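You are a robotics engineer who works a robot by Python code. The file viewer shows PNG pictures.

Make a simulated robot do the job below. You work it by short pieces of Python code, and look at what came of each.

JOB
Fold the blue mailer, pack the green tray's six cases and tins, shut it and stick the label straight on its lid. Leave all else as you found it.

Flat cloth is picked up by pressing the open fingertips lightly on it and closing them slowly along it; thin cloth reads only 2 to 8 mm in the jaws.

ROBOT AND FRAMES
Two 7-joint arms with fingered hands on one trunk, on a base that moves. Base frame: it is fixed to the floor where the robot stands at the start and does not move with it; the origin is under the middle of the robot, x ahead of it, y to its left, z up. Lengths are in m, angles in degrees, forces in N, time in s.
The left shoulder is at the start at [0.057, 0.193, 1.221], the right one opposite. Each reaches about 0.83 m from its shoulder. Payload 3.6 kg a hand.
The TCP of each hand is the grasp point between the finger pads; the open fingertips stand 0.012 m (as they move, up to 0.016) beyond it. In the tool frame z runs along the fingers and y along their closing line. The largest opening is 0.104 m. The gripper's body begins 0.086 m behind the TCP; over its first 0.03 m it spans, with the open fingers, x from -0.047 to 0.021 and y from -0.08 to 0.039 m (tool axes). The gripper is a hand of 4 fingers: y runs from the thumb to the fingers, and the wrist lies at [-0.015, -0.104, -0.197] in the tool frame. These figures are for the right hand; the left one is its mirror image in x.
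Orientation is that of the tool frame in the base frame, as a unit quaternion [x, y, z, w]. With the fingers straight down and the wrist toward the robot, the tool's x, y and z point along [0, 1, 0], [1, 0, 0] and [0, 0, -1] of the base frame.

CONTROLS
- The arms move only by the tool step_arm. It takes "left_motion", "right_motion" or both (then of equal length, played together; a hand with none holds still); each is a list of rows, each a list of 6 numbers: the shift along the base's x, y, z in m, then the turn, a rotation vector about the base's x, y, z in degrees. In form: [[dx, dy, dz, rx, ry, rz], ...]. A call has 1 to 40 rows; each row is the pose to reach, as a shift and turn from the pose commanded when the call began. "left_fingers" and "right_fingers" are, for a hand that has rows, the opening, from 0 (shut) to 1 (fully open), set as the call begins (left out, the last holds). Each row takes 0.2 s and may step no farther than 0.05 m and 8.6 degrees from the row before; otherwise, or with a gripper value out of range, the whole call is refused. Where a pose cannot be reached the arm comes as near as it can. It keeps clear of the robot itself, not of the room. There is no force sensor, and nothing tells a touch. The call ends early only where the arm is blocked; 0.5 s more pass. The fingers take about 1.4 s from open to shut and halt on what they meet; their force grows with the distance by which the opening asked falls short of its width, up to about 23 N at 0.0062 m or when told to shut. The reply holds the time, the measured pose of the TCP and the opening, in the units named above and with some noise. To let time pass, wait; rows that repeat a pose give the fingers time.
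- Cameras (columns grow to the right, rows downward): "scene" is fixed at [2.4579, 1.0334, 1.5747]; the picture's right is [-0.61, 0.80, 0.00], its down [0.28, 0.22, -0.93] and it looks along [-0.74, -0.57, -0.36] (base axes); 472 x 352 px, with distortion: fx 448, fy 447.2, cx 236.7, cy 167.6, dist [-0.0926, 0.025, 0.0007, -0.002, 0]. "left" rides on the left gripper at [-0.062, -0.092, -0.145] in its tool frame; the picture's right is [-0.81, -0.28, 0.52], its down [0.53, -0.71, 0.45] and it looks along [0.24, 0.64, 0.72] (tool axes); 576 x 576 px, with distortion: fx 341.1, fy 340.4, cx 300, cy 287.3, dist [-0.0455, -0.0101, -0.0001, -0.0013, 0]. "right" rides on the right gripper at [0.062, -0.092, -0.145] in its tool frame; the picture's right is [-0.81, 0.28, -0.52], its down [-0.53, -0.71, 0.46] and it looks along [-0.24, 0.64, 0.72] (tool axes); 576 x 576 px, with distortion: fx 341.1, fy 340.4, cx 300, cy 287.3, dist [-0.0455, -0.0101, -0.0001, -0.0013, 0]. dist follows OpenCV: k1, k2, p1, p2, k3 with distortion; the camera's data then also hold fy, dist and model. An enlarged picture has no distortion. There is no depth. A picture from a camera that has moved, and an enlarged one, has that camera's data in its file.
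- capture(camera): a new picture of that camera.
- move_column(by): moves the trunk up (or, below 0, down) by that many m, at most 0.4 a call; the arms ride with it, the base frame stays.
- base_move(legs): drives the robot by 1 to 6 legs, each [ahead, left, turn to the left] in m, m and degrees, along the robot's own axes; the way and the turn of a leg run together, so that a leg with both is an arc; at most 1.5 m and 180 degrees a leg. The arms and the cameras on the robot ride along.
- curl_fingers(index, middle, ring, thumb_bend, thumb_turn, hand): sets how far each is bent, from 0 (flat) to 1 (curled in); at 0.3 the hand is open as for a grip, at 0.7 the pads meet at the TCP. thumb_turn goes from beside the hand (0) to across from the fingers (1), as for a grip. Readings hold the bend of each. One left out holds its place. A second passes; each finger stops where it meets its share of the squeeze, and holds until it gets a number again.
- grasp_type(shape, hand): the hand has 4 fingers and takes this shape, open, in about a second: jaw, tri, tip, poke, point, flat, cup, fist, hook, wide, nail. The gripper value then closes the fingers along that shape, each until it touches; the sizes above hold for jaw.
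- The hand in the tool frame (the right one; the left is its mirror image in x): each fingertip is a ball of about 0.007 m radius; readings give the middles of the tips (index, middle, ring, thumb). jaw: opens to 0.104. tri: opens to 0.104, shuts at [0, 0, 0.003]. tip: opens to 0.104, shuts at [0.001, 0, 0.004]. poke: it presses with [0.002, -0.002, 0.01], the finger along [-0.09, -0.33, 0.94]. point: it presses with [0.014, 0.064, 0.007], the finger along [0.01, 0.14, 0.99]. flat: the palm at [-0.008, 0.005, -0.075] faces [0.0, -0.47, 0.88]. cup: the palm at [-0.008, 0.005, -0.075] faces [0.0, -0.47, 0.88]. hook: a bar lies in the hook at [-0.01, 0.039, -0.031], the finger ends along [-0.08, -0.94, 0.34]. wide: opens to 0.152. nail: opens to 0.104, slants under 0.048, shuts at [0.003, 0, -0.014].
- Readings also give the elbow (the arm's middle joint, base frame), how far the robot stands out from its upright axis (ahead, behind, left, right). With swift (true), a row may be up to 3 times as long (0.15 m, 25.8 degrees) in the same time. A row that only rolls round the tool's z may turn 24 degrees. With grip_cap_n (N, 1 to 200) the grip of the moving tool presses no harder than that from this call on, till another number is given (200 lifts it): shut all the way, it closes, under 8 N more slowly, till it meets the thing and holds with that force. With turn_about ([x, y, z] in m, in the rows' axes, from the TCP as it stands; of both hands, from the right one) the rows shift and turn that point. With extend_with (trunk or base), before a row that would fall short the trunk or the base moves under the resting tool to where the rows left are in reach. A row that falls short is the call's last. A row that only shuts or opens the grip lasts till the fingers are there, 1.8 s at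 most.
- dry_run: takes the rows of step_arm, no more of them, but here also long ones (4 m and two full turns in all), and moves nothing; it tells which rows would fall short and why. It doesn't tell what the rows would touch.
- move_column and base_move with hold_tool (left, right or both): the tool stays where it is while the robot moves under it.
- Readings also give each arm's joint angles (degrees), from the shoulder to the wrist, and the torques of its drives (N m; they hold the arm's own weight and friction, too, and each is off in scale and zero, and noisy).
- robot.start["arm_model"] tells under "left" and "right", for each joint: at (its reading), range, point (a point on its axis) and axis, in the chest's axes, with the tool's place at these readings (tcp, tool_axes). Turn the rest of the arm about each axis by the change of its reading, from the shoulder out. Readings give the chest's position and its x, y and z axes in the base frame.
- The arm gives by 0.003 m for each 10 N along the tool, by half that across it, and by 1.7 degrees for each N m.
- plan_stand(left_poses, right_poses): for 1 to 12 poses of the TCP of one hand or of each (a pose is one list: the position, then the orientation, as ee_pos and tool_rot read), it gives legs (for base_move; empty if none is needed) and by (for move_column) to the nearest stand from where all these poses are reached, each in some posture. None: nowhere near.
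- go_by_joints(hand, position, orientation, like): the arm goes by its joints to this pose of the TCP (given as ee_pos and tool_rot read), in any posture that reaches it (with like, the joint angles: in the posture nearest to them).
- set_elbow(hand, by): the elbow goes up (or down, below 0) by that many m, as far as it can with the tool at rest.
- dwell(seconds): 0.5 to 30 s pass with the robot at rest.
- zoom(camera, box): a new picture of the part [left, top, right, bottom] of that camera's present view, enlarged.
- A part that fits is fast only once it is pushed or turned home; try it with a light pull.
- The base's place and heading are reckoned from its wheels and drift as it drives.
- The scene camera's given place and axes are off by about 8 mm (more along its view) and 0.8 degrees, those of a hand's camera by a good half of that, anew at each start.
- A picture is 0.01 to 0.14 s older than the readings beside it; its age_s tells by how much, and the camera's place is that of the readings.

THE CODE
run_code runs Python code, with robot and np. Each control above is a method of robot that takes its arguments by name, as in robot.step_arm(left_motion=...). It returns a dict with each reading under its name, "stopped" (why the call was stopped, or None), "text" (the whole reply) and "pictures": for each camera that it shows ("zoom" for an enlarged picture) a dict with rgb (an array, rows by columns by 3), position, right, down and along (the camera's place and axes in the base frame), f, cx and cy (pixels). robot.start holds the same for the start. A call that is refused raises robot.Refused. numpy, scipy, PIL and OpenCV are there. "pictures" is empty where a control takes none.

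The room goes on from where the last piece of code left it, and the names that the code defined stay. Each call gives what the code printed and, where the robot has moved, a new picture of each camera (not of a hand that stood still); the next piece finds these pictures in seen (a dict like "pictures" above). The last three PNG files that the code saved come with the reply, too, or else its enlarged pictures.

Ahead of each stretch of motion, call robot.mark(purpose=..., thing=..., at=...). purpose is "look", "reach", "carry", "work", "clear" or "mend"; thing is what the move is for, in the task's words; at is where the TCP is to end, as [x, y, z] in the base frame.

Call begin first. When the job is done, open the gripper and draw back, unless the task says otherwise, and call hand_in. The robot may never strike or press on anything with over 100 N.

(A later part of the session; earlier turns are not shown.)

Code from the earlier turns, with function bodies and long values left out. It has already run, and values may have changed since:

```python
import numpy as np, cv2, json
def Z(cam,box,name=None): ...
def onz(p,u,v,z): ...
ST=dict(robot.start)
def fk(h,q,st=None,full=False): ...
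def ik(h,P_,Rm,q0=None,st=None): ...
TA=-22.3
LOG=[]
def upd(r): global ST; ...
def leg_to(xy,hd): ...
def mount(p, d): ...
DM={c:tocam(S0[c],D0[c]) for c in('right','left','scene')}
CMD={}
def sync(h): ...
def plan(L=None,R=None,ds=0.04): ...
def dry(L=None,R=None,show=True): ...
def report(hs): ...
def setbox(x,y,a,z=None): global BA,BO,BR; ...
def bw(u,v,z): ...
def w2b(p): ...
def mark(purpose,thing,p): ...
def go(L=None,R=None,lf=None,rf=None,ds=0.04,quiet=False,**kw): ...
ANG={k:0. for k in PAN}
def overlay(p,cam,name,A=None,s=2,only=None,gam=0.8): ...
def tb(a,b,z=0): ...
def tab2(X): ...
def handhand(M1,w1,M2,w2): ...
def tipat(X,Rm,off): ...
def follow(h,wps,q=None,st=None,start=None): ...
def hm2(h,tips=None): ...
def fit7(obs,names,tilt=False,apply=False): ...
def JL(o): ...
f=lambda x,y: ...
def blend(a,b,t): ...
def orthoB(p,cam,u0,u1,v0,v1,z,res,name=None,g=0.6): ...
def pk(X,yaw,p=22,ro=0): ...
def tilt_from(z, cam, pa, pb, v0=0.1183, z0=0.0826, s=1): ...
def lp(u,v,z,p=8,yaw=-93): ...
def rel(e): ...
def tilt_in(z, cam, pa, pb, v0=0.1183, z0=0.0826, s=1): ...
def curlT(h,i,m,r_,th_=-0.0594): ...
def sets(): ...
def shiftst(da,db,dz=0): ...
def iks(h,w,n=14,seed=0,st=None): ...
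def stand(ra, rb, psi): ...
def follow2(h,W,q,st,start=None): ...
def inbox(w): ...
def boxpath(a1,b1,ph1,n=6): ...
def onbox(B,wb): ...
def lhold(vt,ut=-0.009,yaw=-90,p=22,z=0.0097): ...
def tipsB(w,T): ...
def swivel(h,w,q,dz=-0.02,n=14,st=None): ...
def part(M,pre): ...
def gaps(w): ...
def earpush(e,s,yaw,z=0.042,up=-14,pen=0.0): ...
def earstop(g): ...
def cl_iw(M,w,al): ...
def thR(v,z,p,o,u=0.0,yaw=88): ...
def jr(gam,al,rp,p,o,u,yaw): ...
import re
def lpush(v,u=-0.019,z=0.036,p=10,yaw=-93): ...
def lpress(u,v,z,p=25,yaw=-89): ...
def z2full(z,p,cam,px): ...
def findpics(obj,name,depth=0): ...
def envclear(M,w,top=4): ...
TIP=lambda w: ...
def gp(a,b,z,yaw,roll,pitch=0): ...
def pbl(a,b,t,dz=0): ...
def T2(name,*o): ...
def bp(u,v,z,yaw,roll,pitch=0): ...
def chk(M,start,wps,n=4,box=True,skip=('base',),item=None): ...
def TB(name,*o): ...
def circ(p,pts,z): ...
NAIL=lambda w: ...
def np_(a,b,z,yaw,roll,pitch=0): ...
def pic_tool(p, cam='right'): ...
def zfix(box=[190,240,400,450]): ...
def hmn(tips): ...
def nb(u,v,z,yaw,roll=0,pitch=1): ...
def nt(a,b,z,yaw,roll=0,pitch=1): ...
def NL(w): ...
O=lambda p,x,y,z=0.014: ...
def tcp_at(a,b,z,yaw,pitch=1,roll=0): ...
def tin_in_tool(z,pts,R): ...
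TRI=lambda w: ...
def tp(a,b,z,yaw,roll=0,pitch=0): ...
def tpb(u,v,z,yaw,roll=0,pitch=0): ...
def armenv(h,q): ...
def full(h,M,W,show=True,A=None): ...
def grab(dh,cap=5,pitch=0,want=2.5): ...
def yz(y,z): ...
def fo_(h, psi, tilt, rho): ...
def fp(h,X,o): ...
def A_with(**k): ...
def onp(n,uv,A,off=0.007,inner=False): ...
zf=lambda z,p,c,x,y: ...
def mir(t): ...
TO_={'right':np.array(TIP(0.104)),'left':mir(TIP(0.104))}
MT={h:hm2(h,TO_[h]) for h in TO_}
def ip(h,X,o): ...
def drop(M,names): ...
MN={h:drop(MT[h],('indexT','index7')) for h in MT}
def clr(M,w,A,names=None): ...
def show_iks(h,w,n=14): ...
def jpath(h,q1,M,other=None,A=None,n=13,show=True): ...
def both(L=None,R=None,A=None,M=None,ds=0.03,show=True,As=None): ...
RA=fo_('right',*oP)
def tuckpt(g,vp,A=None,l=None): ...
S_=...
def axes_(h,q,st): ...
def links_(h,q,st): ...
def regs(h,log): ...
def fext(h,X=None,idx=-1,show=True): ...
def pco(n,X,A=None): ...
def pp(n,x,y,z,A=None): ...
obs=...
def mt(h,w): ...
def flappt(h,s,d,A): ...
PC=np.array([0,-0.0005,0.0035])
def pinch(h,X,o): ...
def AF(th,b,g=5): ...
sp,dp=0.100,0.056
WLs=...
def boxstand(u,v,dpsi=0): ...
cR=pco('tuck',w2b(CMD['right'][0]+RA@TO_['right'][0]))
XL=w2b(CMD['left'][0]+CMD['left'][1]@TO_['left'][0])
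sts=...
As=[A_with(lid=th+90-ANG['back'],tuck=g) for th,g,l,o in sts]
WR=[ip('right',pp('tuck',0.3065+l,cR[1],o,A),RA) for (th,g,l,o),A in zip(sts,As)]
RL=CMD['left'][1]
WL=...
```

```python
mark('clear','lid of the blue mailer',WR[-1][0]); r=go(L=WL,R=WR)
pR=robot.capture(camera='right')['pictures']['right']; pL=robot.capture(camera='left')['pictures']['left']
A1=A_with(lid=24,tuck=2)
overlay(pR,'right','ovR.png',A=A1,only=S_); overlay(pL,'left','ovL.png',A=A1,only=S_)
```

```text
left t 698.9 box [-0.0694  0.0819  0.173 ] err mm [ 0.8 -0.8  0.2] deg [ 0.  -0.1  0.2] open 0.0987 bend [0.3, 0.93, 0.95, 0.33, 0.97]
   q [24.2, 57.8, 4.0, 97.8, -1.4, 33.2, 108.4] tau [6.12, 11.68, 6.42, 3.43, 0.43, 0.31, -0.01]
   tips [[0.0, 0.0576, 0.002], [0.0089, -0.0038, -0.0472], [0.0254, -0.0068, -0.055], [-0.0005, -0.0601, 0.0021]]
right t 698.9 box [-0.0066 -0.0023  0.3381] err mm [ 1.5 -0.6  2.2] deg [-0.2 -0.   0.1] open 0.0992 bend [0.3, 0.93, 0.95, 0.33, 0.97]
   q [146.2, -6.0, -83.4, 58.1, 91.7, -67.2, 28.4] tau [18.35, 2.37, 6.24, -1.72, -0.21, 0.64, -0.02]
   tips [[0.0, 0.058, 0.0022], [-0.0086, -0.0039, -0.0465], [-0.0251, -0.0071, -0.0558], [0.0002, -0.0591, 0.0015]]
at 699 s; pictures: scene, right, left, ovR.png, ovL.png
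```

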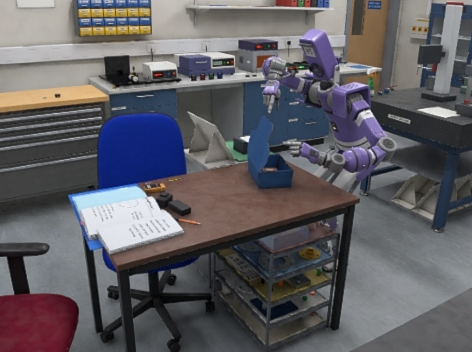

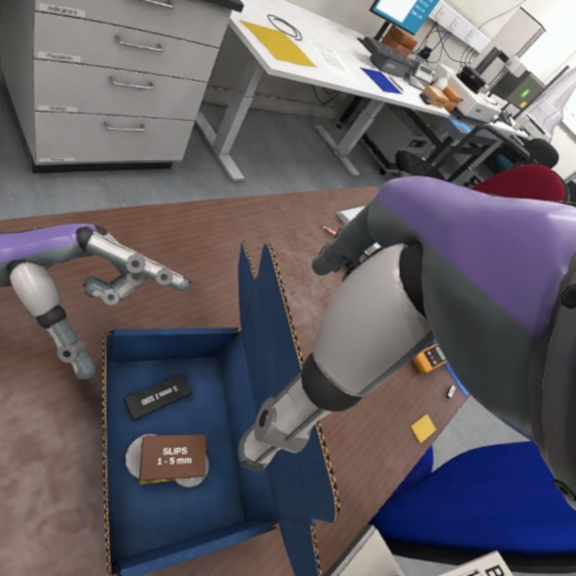

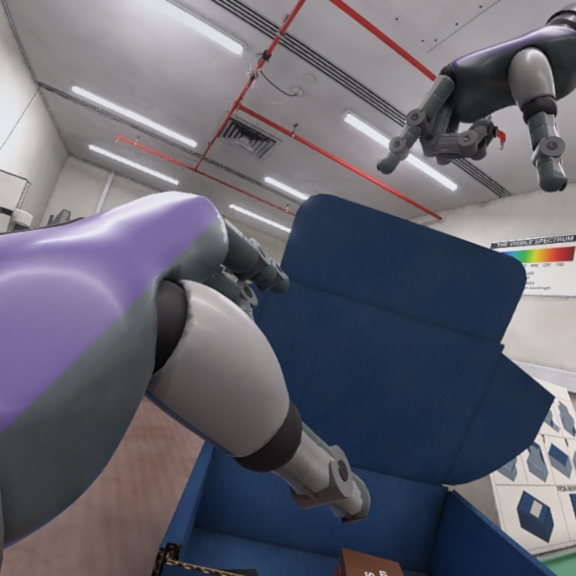

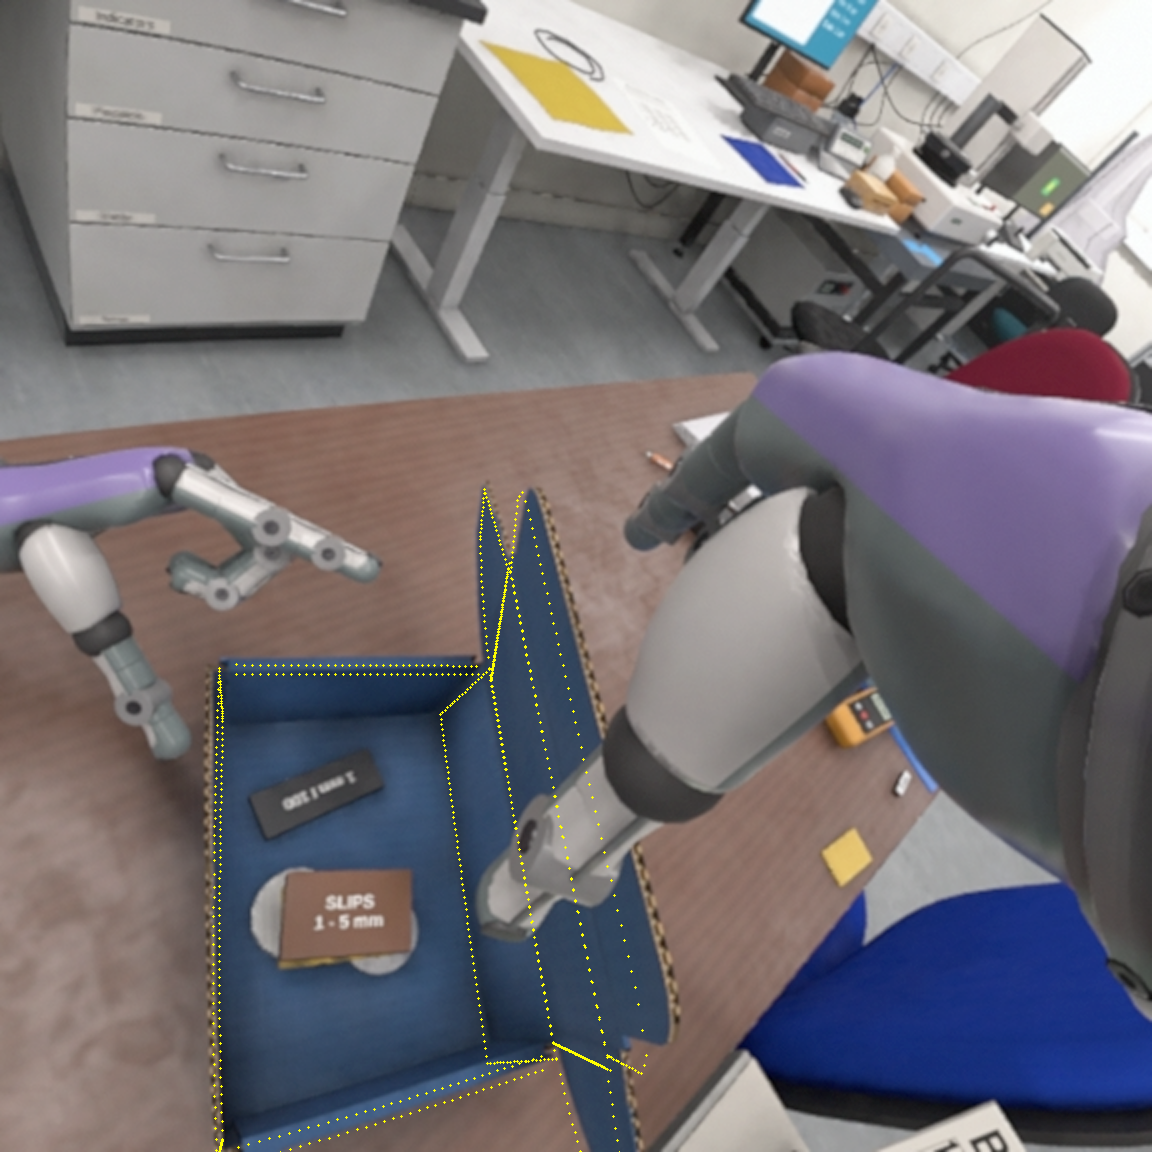

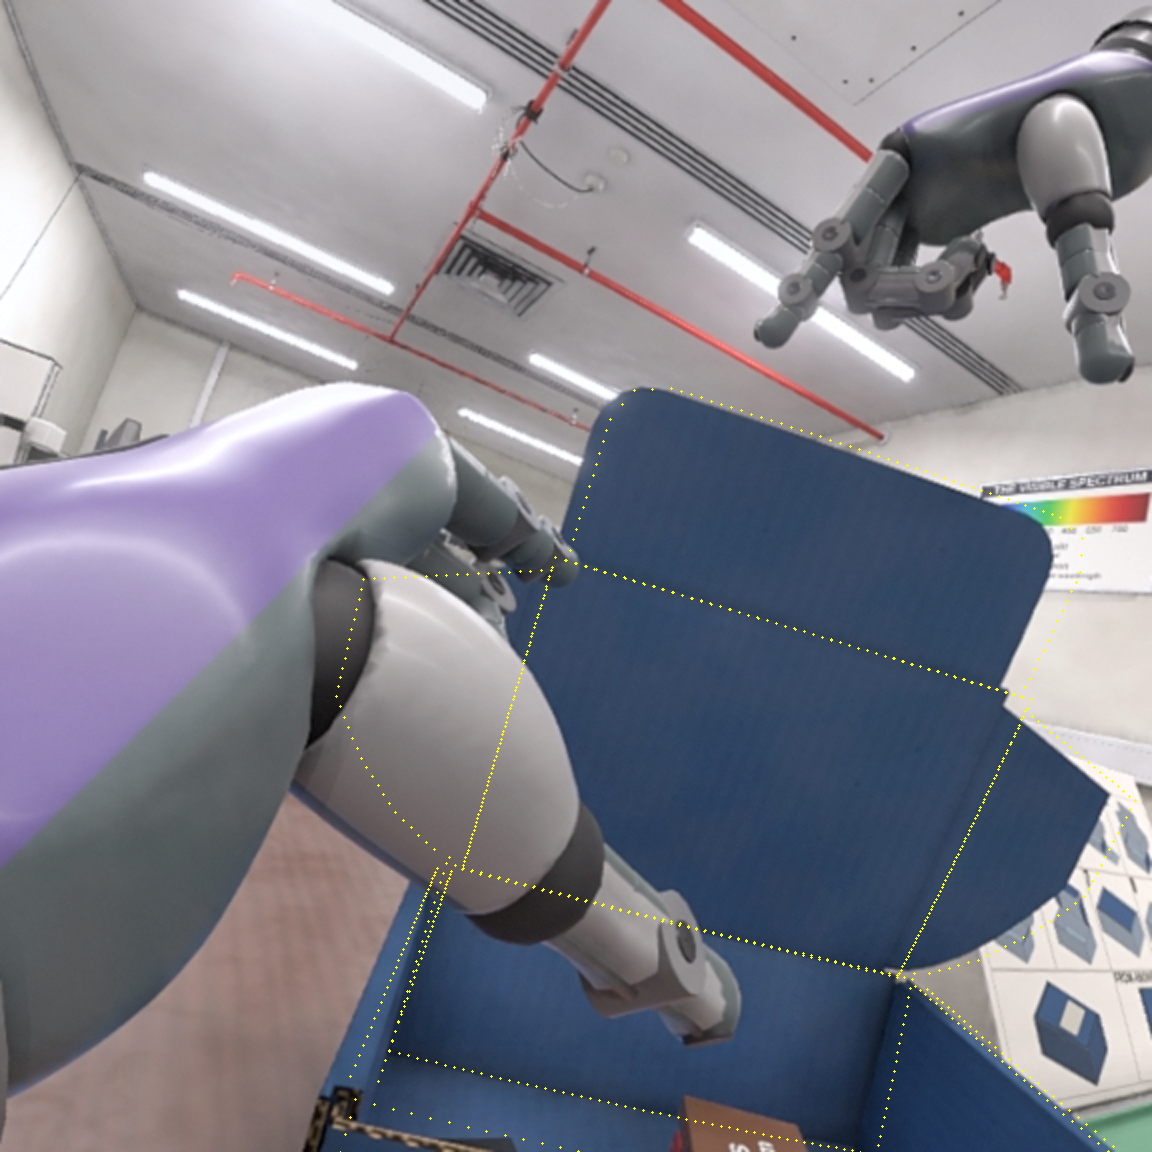

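```python
obs=[(pR,'right','front',(-0.1577,0.1153),f(211,668)),
(pR,'right','tuck',(0.376,-0.097),f(671,1035)),
(pR,'right','tuck',(0.376,0.097),f(533,489)),
(pR,'right','lid',(0.3065,-0.1075),f(625,1048)),
(pR,'right','dfL',(0.275,0.1794),f(487,484)),
(pR,'right','base',(0.074,0.110,0.003),f(440,713)),
(pR,'right','base',(-0.074,0.110,0.003),f(226,722)),
(pR,'right','stL',(0.0735,0.2005),f(476,657)),
(pR,'right','stL',(-0.0735,0.2005),f(222,660)),
(pR,'right','stR',(0.0735,-0.2005),f(545,1060)),
(pL,'left','lid',(0.3065,-0.1075,0.003),f(1009,690)),
(pL,'left','lid',(0.157,-0.1075,0.003),f(893,970)),
(pL,'left','dfR',(0.275,-0.1794,0.003),f(1109,795)),
(pL,'left','base',(0.074,0.110,0.003),f(388,1048)),
(pL,'left','tuck',(0.376,0.097,0.003),f(612,398)),
(pL,'left','tuck',(0.376,-0.097,0.003),f(1047,527)),
(pL,'left','front',(-0.1577,0.1153),f(320,1124)),
]
x=fit7(obs,['back','lid','tuck','dfL','dfR','front'],apply=True)
```

```text
{'back': 82.1, 'lid': 25.4, 'tuck': 1.9, 'dfL': 2.6, 'dfR': -1.9, 'front': 80.2} pose [0.2 5.  0.4] res [-4, -3, -1, -5, 3, -2, 1, 0, 0, 0, 0, 0, -2, 0, 0, 0, 7, -2, -1, -1, 1, 2, -5, 1, 1, -1, 1, 1, 3, -1, 5, 7, 2, 0]
table [0.2363 0.244  0.    ] -20.5
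at 699 s; pictures: none, as the robot has not moved
```

```python
prev=None
for l in LOG:
    if 'robot x, y, heading' in l:
        x0,y0,hd=l['robot x, y, heading']; c=(round(x0,2),round(y0,2),round(hd))
        if c!=prev: print(l['time'],np.round(tab2([x0,y0,0])[:2],3),round(hd-TA,1),l.get('stands out')); prev=c
print(robot.start.get('stands out'), min(l['stands out'][0] for l in LOG if 'stands out' in l))
z=Z('scene',[270,130,430,330],'sc.png')
```

```text
3.4 [-0.27   0.356] 1.3 [0.542, 0.26, 0.304, 0.302]
426.1 [-0.36   0.292] -11.9 [0.642, 0.273, 0.543, 0.26]
449.3 [-0.447  0.237] -12.1 [0.553, 0.274, 0.437, 0.26]
544.8 [-0.358  0.075] -4.4 [0.624, 0.273, 0.686, 0.281]
[0.542, 0.26, 0.303, 0.302] 0.439
at 699 s; pictures: sc.png
```

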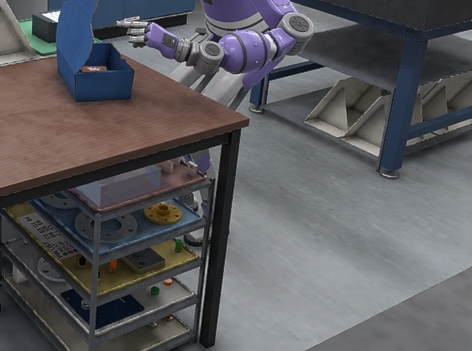

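```python
zm=mount(z,DM['scene'])
for n,px in(('granite leg near',(388,176)),('granite leg far',(256,110)),('table leg',(207,346)),('robot wheel',(195,243))): print(n,np.round(tab2(onz(zm,*px,0.0)),3))
S1=(-0.345,0.45,-15.0); x0,y0,hd=ST['robot x, y, heading']; S0_=np.r_[tab2([x0,y0,0])[:2],hd-TA]
qL=np.array(ST['left_joint angles'],float); qR=np.array(ST['right_joint angles'],float); ML=hm2('left'); MR=hm2('right')
for t in np.linspace(0,1,6):
    st=stand(*(S0_+(np.array(S1)-S0_)*t)); wl=fk('left',qL,st); qR,e,a=ik('right',*CMD['right'],qR,st)
    print(np.round(w2b(wl[0]),3),clr(ML,wl,ANG),handhand(ML,wl,MR,CMD['right']),np.round(qR).astype(int).tolist(),round(e,1))
print(leg_to(tb(S1[0],S1[1]),TA+S1[2]))
```

```text
granite leg near [-1.334  0.202 -0.74 ]
granite leg far [-1.334 -0.564 -0.74 ]
table leg [ 0.037  0.615 -0.741]
robot wheel [-0.284  0.189 -0.74 ]
[-0.068  0.079  0.173] (44.4, 'front', 'thumbT') (135, 'index7', 'indexT') [146, -6, -83, 59, 91, -67, 29] 0.0
[-0.076  0.134  0.173] (47.0, 'front', 'thumbT') (166, 'indexT', 'indexT') [145, 5, -83, 71, 92, -67, 28] 0.0
[-0.084  0.189  0.173] (69.2, 'front', 'thumbT') (205, 'indexT', 'indexT') [144, 14, -81, 78, 94, -68, 24] 0.0
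[-0.093  0.243  0.173] (115.3, 'front', 'thumbT') (250, 'indexT', 'indexT') [142, 22, -80, 81, 97, -69, 16] 0.0
[-0.102  0.296  0.173] (166.8, 'owL', 'thumbT') (296, 'indexT', 'indexT') [140, 28, -78, 80, 100, -71, 7] 0.0
[-0.113  0.349  0.173] (214.6, 'dfL', 'indexT') (345, 'indexT', 'indexT') [139, 32, -76, 76, 104, -74, -3] 0.0
[-0.050399553145855286, 0.37254667372089484, -10.599999999999998]
at 699 s; pictures: none, as the robot has not moved
```

```python
mark('reach','dust flaps of the blue mailer',bw(-0.11,0.35,0.173))
r=upd(robot.base_move(legs=[leg_to(tb(S1[0],S1[1]),TA+S1[2])],hold_tool='right'))
print([l for l in r['text'].split('\n') if not re.match(r'^(left_|right_)',l)])
sync('left'); report(['left','right']); x0,y0,hd=ST['robot x, y, heading']; print(np.round(tab2([x0,y0,0])[:2],3),hd-TA)
pR=robot.capture(camera='right')['pictures']['right']; pL=robot.capture(camera='left')['pictures']['left']
overlay(pR,'right','ovR.png',only=S_); overlay(pL,'left','ovL.png',only=S_+['owL'])
```

```text
['time: 707.1', 'trunk travel left (down, up): [-0.3, 0.236]', 'robot x, y, heading: [0.2903, 0.33, -37.1]', 'stands out: [0.664, 0.284, 0.554, 0.406]', 'chest position: [0.3458, 0.2899, 1.0822]', 'chest axes: [[0.6615, -0.4954, -0.563], [0.5993, 0.8006, -0.0003], [0.4508, -0.3372, 0.8265]]']
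left t 707.1 box [-0.1152  0.3541  0.1738] err mm [0. 0. 0.] deg [0. 0. 0.] open 0.0987 bend [0.3, 0.93, 0.95, 0.33, 0.97]
   q [24.2, 57.7, 3.9, 97.7, -1.5, 33.3, 108.3] tau [5.57, 12.27, 6.54, 3.03, 0.44, 0.46, 0.03]
   tips [[0.0, 0.0576, 0.002], [0.0089, -0.0038, -0.0472], [0.0254, -0.0068, -0.055], [-0.0005, -0.0601, 0.0021]]
right t 707.1 box [-0.0089 -0.0018  0.3365] err mm [-0.5  4.7  0.6] deg [ 0.  -0.   0.6] open 0.0992 bend [0.3, 0.93, 0.95, 0.33, 0.97]
   q [138.2, 31.6, -75.0, 75.4, 103.2, -74.4, -3.6] tau [18.96, -0.03, 6.95, -0.29, 0.01, 0.7, 0.03]
   tips [[0.0, 0.058, 0.0022], [-0.0086, -0.0039, -0.0465], [-0.0251, -0.0071, -0.0558], [0.0002, -0.0591, 0.0015]]
[-0.344  0.449] -14.8
at 707 s; pictures: scene, right, left, ovR.png, ovL.png
```

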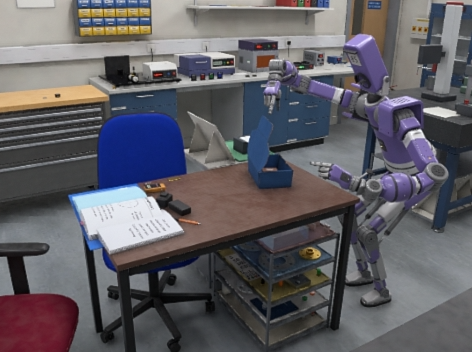

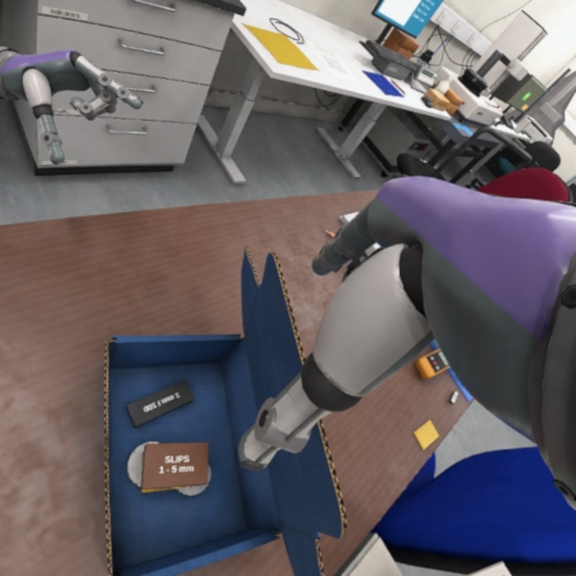

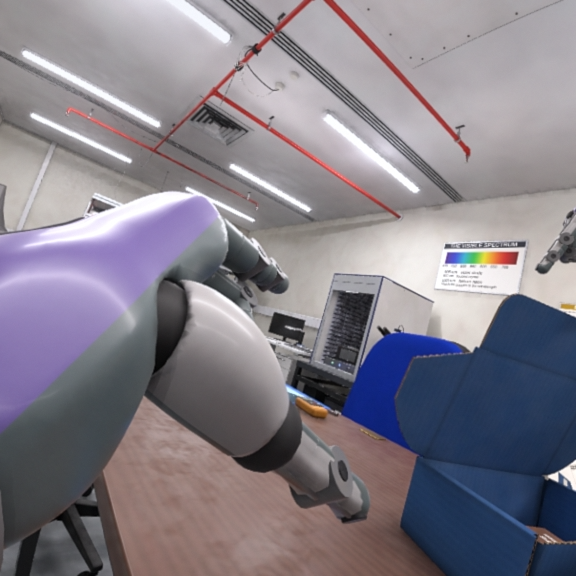

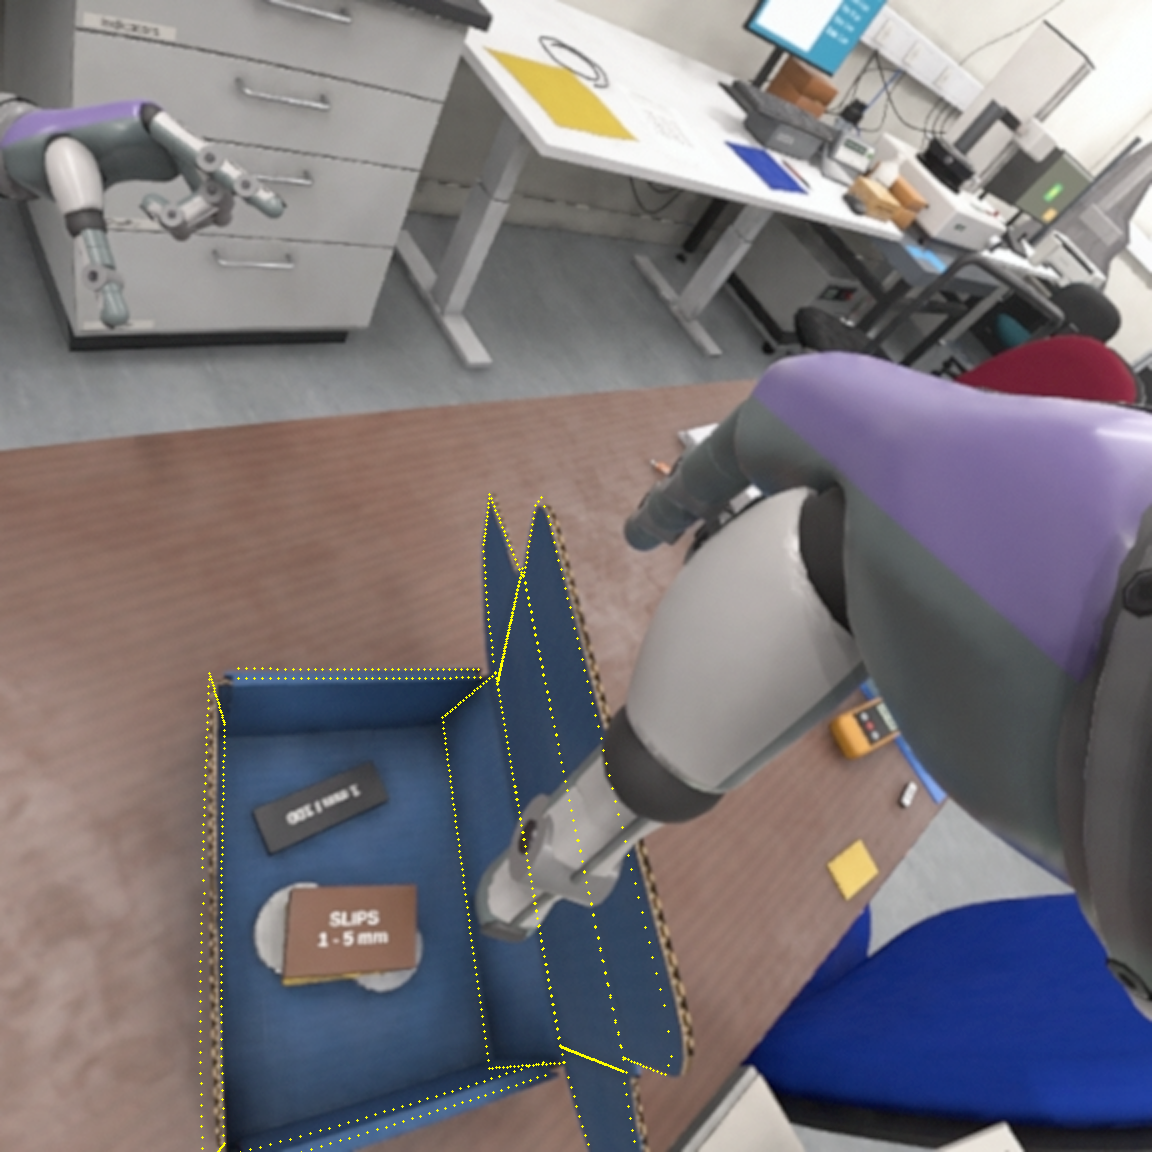

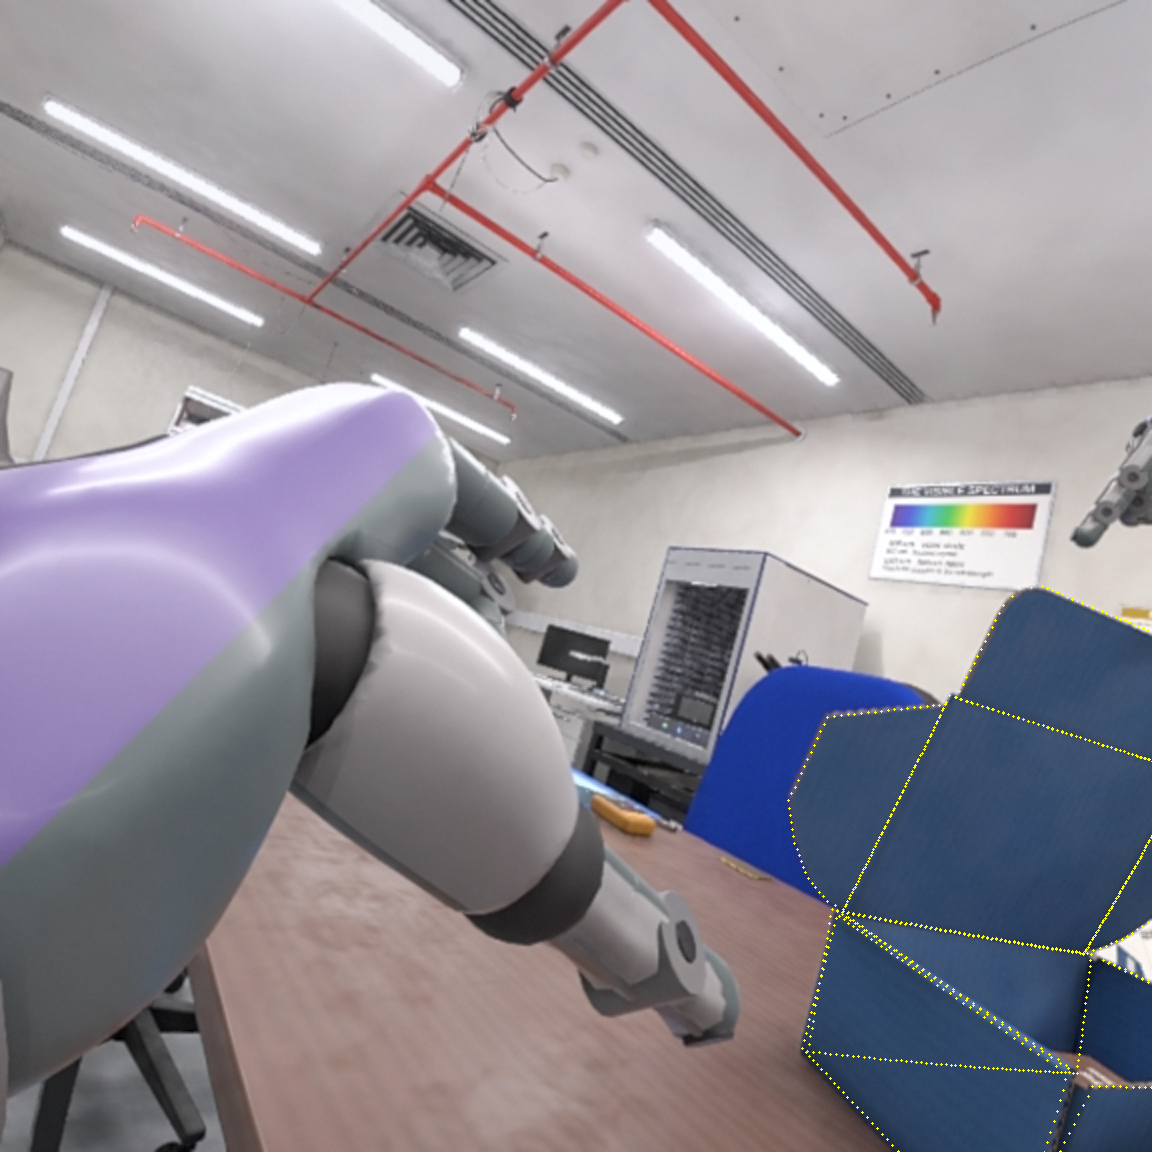

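```python
sync('right')
obs=[(pR,'right','front',(-0.1577,0.1153),f(213,686)),
(pR,'right','tuck',(0.376,-0.097),f(682,1070)),
(pR,'right','tuck',(0.376,0.097),f(545,502)),
(pR,'right','lid',(0.3065,-0.1075),f(631,1078)),
(pR,'right','dfL',(0.275,0.1794),f(492,497)),
(pR,'right','base',(0.074,0.110,0.003),f(443,723)),
(pR,'right','base',(-0.074,0.110,0.003),f(228,736)),
(pR,'right','stL',(0.0735,0.2005),f(481,668)),
(pR,'right','stL',(-0.0735,0.2005),f(224,676)),
(pR,'right','stR',(0.0735,-0.2005),f(553,1077)),
(pL,'left','lid',(0.3065,0.1075),f(950,695)),
(pL,'left','dfL',(0.275,0.1794),f(825,716)),
(pL,'left','dfL',(0.222,0.1794),f(789,798)),
(pL,'left','base',(0.078,0.1198,0),f(801,1052)),
(pL,'left','lid',(0.157,-0.1075,0.003),f(1086,952)),
(pL,'left','owL',(0.078,0.2005),f(833,910)),
(pL,'left','front',(-0.1577,0.1153),f(1076,1086)),
]
ANG['dfR']=0
x=fit7(obs,['back','lid','tuck','dfL','front'],apply=True)
TH0=ANG['back']+ANG['lid']-90; print(TH0)
sp,dp=0.098,0.055
o0=(22,18,12)
Wp={}; Mo={h:mt(h,0.045) for h in('left','right')}
for h in('left','right'):
    w=pinch(h,flappt(h,sp,dp,ANG),o0); e=BR@np.array([-0.12,1 if h=='left' else -1,0.1]); Wp[h]=(w,(w[0]+e*0.045,w[1]))
    print(h,np.round(w2b(w[0]),3),[clr(Mo[h],pbl(Wp[h][1],w,t),ANG) for t in (0,0.5,1)])
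wl=Wp['left'][1]; wr=Wp['right'][1]
WL=[(bw(-0.03,0.27,0.183),blend(CMD['left'][1],wl[1],0.65)),wl]
WR=[(bw(-0.02,-0.09,0.338),blend(CMD['right'][1],wr[1],0.25)),(bw(-0.005,-0.19,0.29),blend(CMD['right'][1],wr[1],0.6)),(bw(0.025,-0.235,0.225),blend(CMD['right'][1],wr[1],0.9)),wr]
for h in('left','right'): TO_[h][0]=ST[h+'_fingertips'][0]; MT[h]=hm2(h); MN[h]=drop(MT[h],('indexT','index7'))
both(WL,WR,M=MT,ds=0.04); dry(L=WL,R=WR)
```

```text
{'back': 83.3, 'lid': 24.4, 'tuck': 0.5, 'dfL': 0.3, 'front': 82.8} pose [ 1.5 -2.4  0.6] res [1, -4, 0, -4, 0, 1, 1, 0, 1, -1, 1, 1, -1, 0, 0, 1, 8, -2, -1, 0, 2, 1, 2, 0, 1, 0, -1, -1, -1, 1, 2, 1, 8, -2]
table [0.2369 0.2412 0.    ] -19.9
17.7164140309238
left [0.054 0.166 0.177] [(29.3, 'dfL', 'thumbT'), (21.9, 'dfL', 'thumbT'), (9.6, 'dfL', 'middle6')]
right [ 0.055 -0.166  0.177] [(29.4, 'dfR', 'thumbT'), (21.9, 'dfR', 'thumbT'), (9.6, 'dfR', 'middle6')]
0 [('l', (207.9, 'dfL', 'indexT'), None, 141, 367, 128, 0.0), ('r', (36.5, 'tuck', 'indexT'), None, 297, 190, 321, 0.0)] (358, 'indexT', 'indexT')
1 [('l', (193.6, 'dfL', 'indexT'), None, 137, 355, 131, 0.0), ('r', (39.7, 'tuck', 'indexT'), None, 284, 195, 319, 0.0)] (371, 'indexT', 'indexT')
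2 [('l', (179.4, 'dfL', 'indexT'), None, 134, 344, 134, 0.0), ('r', (42.6, 'tuck', 'indexT'), None, 273, 203, 317, 0.0)] (385, 'indexT', 'indexT')
3 [('l', (165.3, 'dfL', 'indexT'), None, 132, 333, 136, 0.0), ('r', (45.2, 'tuck', 'indexT'), None, 263, 214, 315, 0.0)] (399, 'indexT', 'indexT')
4 [('l', (151.4, 'dfL', 'indexT'), None, 131, 321, 136, 0.0), ('r', (38.9, 'tuck', 'indexT'), None, 247, 217, 304, 0.0)] (410, 'indexT', 'indexT')
5 [('l', (137.7, 'dfL', 'indexT'), None, 130, 311, 135, 0.0), ('r', (36.3, 'tuck', 'indexT'), None, 233, 224, 292, 0.0)] (421, 'indexT', 'indexT')
6 [('l', (124.2, 'dfL', 'indexT'), None, 131, 300, 136, 0.0), ('r', (41.3, 'tuck', 'indexT'), None, 221, 234, 282, 0.0)] (432, 'indexT', 'indexT')
7 [('l', (111.2, 'dfL', 'indexT'), None, 133, 289, 138, 0.0), ('r', (56.7, 'tuck', 'indexT'), None, 207, 246, 272, 0.0)] (441, 'thumbT', 'indexT')
8 [('l', (98.7, 'dfL', 'indexT'), None, 134, 279, 139, 0.0), ('r', (75.4, 'tuck', 'indexT'), None, 196, 257, 262, 0.0)] (446, 'thumbT', 'thumbT')
9 [('l', (87.6, 'dfL', 'indexT'), None, 134, 268, 139, 0.0), ('r', (88.9, 'dfR', 'indexT'), None, 180, 249, 246, 0.0)] (438, 'thumbT', 'thumbT')
10 [('l', (77.7, 'dfL', 'indexT'), None, 136, 254, 141, 0.0), ('r', (79.3, 'dfR', 'indexT'), None, 165, 243, 231, 0.0)] (431, 'thumbT', 'thumbT')
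11 [('l', (69.7, 'dfL', 'indexT'), None, 138, 239, 143, 0.0), ('r', (74.2, 'dfR', 'indexT'), None, 151, 239, 216, 0.0)] (425, 'thumbT', 'thumbT')
12 [('l', (64.1, 'dfL', 'indexT'), None, 141, 224, 146, 0.0), ('r', (76.5, 'dfR', 'indexT'), None, 132, 236, 202, 0.0)] (419, 'thumbT', 'thumbT')
13 [('l', (61.2, 'dfL', 'indexT'), None, 144, 209, 149, 0.0), ('r', (64.6, 'dfR', 'thumbT'), None, 105, 214, 181, 0.0)] (393, 'thumbT', 'thumbT')
14 [('l', (52.9, 'dfL', 'thumbT'), None, 147, 193, 152, 0.0), ('r', (52.4, 'dfR', 'thumbT'), None, 80, 193, 152, 0.0)] (367, 'thumbT', 'thumbT')
{'left': [101, 55, -78, 86, -5, 6, 151], 'right': [77, 69, -53, 95, 153, -6, -9]}
every row is in reach
at 707 s; pictures: scene
```

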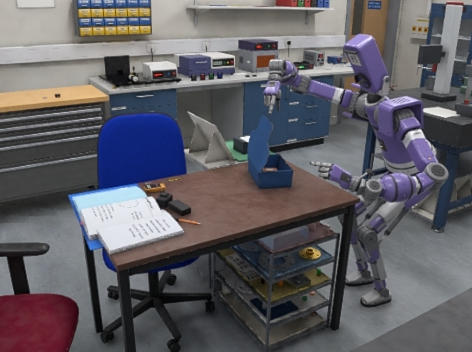

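```python
def flapseq(h,tilt,ps0=30,psE=64,sp=0.098,dp=0.055):
    seq=[(TH0,0,ps0,12),(TH0,20,ps0+7,11),(TH0-1,40,ps0+(psE-ps0)*0.45,8),(TH0-3.5,60,ps0+(psE-ps0)*0.68,4),(12,80,ps0+(psE-ps0)*0.88,0),(11,97,psE,-3),(24,97,psE,-3),(37,96,psE,-3),(50,95,psE,-3)]
    return seq,[pinch(h,flappt(h,sp,dp,AF(th,b,1)),(ps,tilt,ro)) for th,b,ps,ro in seq]
for tilt in (10,20,32):
    W={}
    for h in('left','right'):
        seq,Ws=flapseq(h,tilt); e=BR@np.array([-0.25,1 if h=='left' else -1,0.15]); pre=(Ws[0][0]+e*0.045,Ws[0][1])
        if h=='left': app=[(bw(-0.035,0.27,0.183),blend(CMD[h][1],pre[1],0.65)),pre]
        else: app=[(bw(-0.02,-0.09,0.338),blend(CMD[h][1],pre[1],0.25)),(bw(-0.005,-0.19,0.29),blend(CMD[h][1],pre[1],0.6)),(bw(0.02,-0.235,0.225),blend(CMD[h][1],pre[1],0.9)),pre]
        fo=follow(h,app+Ws); W[h]=[app[0]]*(4-len(app))+app+Ws
        print(tilt,h,[(np.round(q).astype(int).tolist(),round(float(e_),1)) for q,e_,a in (fo[len(app)],fo[len(app)+2],fo[len(app)+5],fo[-1])])
        Mc=drop(mt(h,0.003),('indexT','index7','thumbT','thumb6')); print('    ',[clr(Mc,w,AF(s_[0],s_[1],1))[0] for w,s_ in zip(Ws,seq)],clr(Mc,Ws[-1],AF(50,95,1)))
    print('   hh',handhand(mt('left',0.003),W['left'][-1],mt('right',0.003),W['right'][-1])); dry(L=W['left'],R=W['right'])
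```

```text
10 left [([78, 44, -50, 93, 5, -8, 128], 0.0), ([61, 35, -36, 110, -12, -36, 131], 0.0), ([59, 12, -38, 113, -32, -68, 135], 0.0), ([48, 16, -40, 114, -41, -62, 143], 0.0)]
     [9.2, 9.7, 10.4, 11.9, 8.5, 5.9, 3.6, 2.1, -5.5] (-5.5, 'stL', 'ring7')
10 right [([64, 59, -40, 101, 156, 11, -18], 0.0), ([58, 57, -40, 118, 157, 43, -21], 0.0), ([63, 34, -44, 122, 153, 80, -28], 0.0), ([53, 36, -48, 122, 142, 77, -19], 0.0)]
     [9.2, 9.7, 10.4, 11.9, 8.5, 5.9, 3.6, 2.1, -5.5] (-5.5, 'stR', 'ring7')
   hh (83, 'wrist', 'wrist')
every row is in reach
20 left [([92, 50, -66, 96, 14, -16, 125], 0.0), ([78, 45, -55, 113, -3, -47, 136], 0.0), ([77, 24, -55, 114, -15, -85, 143], 0.0), ([69, 27, -60, 117, -24, -83, 150], 0.0)]
     [9.3, 9.2, 10.0, 11.2, 7.9, 5.0, 2.8, 3.0, 2.0] (2.0, 'stL', 'ring6')
20 right [([129, 67, -119, 104, 141, 24, 19], 0.0), ([147, 56, -145, 120, 162, 58, 19], 1.2), ([50, 3, -15, 123, 151, 74, -73], 0.0), ([37, 5, -17, 125, 145, 65, -65], 0.0)]
     [9.3, 9.2, 10.0, 11.2, 7.9, 5.0, 2.8, 3.0, 2.0] (2.0, 'stR', 'ring6')
   hh (76, 'wrist', 'wrist')
every row is in reach
32 left [([106, 51, -79, 97, 32, -25, 111], 0.0), ([96, 48, -70, 113, 11, -56, 132], 0.0), ([95, 27, -69, 112, 5, -95, 147], 0.0), ([88, 31, -74, 117, -3, -95, 153], 0.0)]
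     [7.8, 7.8, 8.4, 9.0, 7.4, 4.3, 3.2, 4.4, 5.1] (5.1, 'dfL', 'thumb5')
32 right [([91, 67, -63, 106, 30, -27, 111], 0.0), ([82, 62, -56, 121, 10, -58, 133], 0.0), ([86, 39, -57, 121, 2, -100, 145], 0.0), ([77, 42, -63, 125, -6, -98, 152], 0.0)]
     [7.8, 7.8, 8.4, 9.0, 7.4, 4.3, 3.2, 4.4, 5.1] (5.1, 'dfR', 'thumb5')
   hh (62, 'wrist', 'wrist')
every row is in reach
at 707 s; pictures: scene
```

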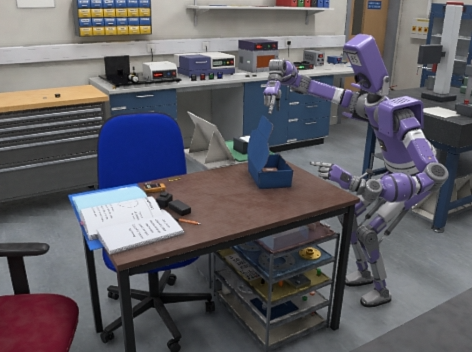

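```python
tilt=32; W={}; PRE={}
for h in('left','right'):
    seq,Ws=flapseq(h,tilt); e=BR@np.array([-0.15,1 if h=='left' else -1,0.2]); pre=(Ws[0][0]+e*0.042,Ws[0][1]); PRE[h]=pre
    if h=='left': W[h]=[(bw(-0.035,0.27,0.185),blend(CMD[h][1],pre[1],0.65)),pre]
    else: W[h]=[(bw(-0.02,-0.09,0.338),blend(CMD[h][1],pre[1],0.25)),(bw(-0.005,-0.185,0.29),blend(CMD[h][1],pre[1],0.6)),(bw(0.025,-0.228,0.228),blend(CMD[h][1],pre[1],0.9)),pre]
    print(h,[clr(mt(h,0.05),pbl(pre,Ws[0],t),ANG) for t in (0,0.33,0.66,1)])
both(W['left'],W['right'],M={h:mt(h,0.05) for h in W},ds=0.04,show=False)
P_=plan(W['left'],W['right'],0.04); print([min(clr(mt(h,w_),p,ANG)[0] for p in P_[h] for w_ in (0.05,0.1)) for h in P_])
t=dry(L=W['left'],R=W['right'])
if t.startswith('every'):
    mark('reach','dust flaps of the blue mailer',PRE['right'][0]); r=go(L=W['left'],R=W['right'],lf=0.48,rf=0.48,grip_cap_n=200)
    pR=robot.capture(camera='right')['pictures']['right']; pL=robot.capture(camera='left')['pictures']['left']
    overlay(pR,'right','ovR.png',only=S_+['owR']); overlay(pL,'left','ovL.png',only=S_+['owL'])
```

```text
left [(26.9, 'dfL', 'thumbT'), (23.3, 'dfL', 'thumbT'), (22.1, 'dfL', 'middle6'), (7.8, 'dfL', 'middle6')]
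right [(27.2, 'dfR', 'thumbT'), (23.6, 'dfR', 'thumbT'), (22.0, 'dfR', 'indexT'), (7.8, 'dfR', 'middle6')]
{'left': [113, 57, -87, 97, 38, -18, 109], 'right': [93, 73, -66, 105, 39, -21, 105]}
[26.9, 27.2]
every row is in reach
left t 710.4 box [0.0459 0.2041 0.1854] err mm [-2.1 -3.1 -0.5] deg [ 0.1 -0.  -0.4] open 0.049 bend [0.5, 0.93, 0.95, 0.52, 1.0]
   q [116.7, 56.7, -92.8, 96.9, 33.8, -16.3, 115.0] tau [12.62, 1.63, 7.68, 0.36, -0.24, 0.43, -0.07]
   tips [[-0.0001, 0.0322, 0.0042], [0.0089, -0.0038, -0.0472], [0.0254, -0.0068, -0.055], [0.0, -0.0327, 0.0034]]
right t 710.4 box [ 0.0473 -0.2065  0.1886] err mm [-0.7  0.8  2.7] deg [ 0.1 -0.1  0.2] open 0.0494 bend [0.5, 0.93, 0.95, 0.52, 1.0]
   q [97.1, 73.1, -70.4, 105.1, 36.7, -20.1, 108.2] tau [12.07, 4.89, 8.39, 1.22, -0.45, 0.65, 0.01]
   tips [[-0.0001, 0.0317, 0.0039], [-0.0086, -0.0039, -0.0465], [-0.0251, -0.0071, -0.0558], [-0.0001, -0.0329, 0.0031]]
at 710 s; pictures: scene, right, left, ovR.png, ovL.png
```

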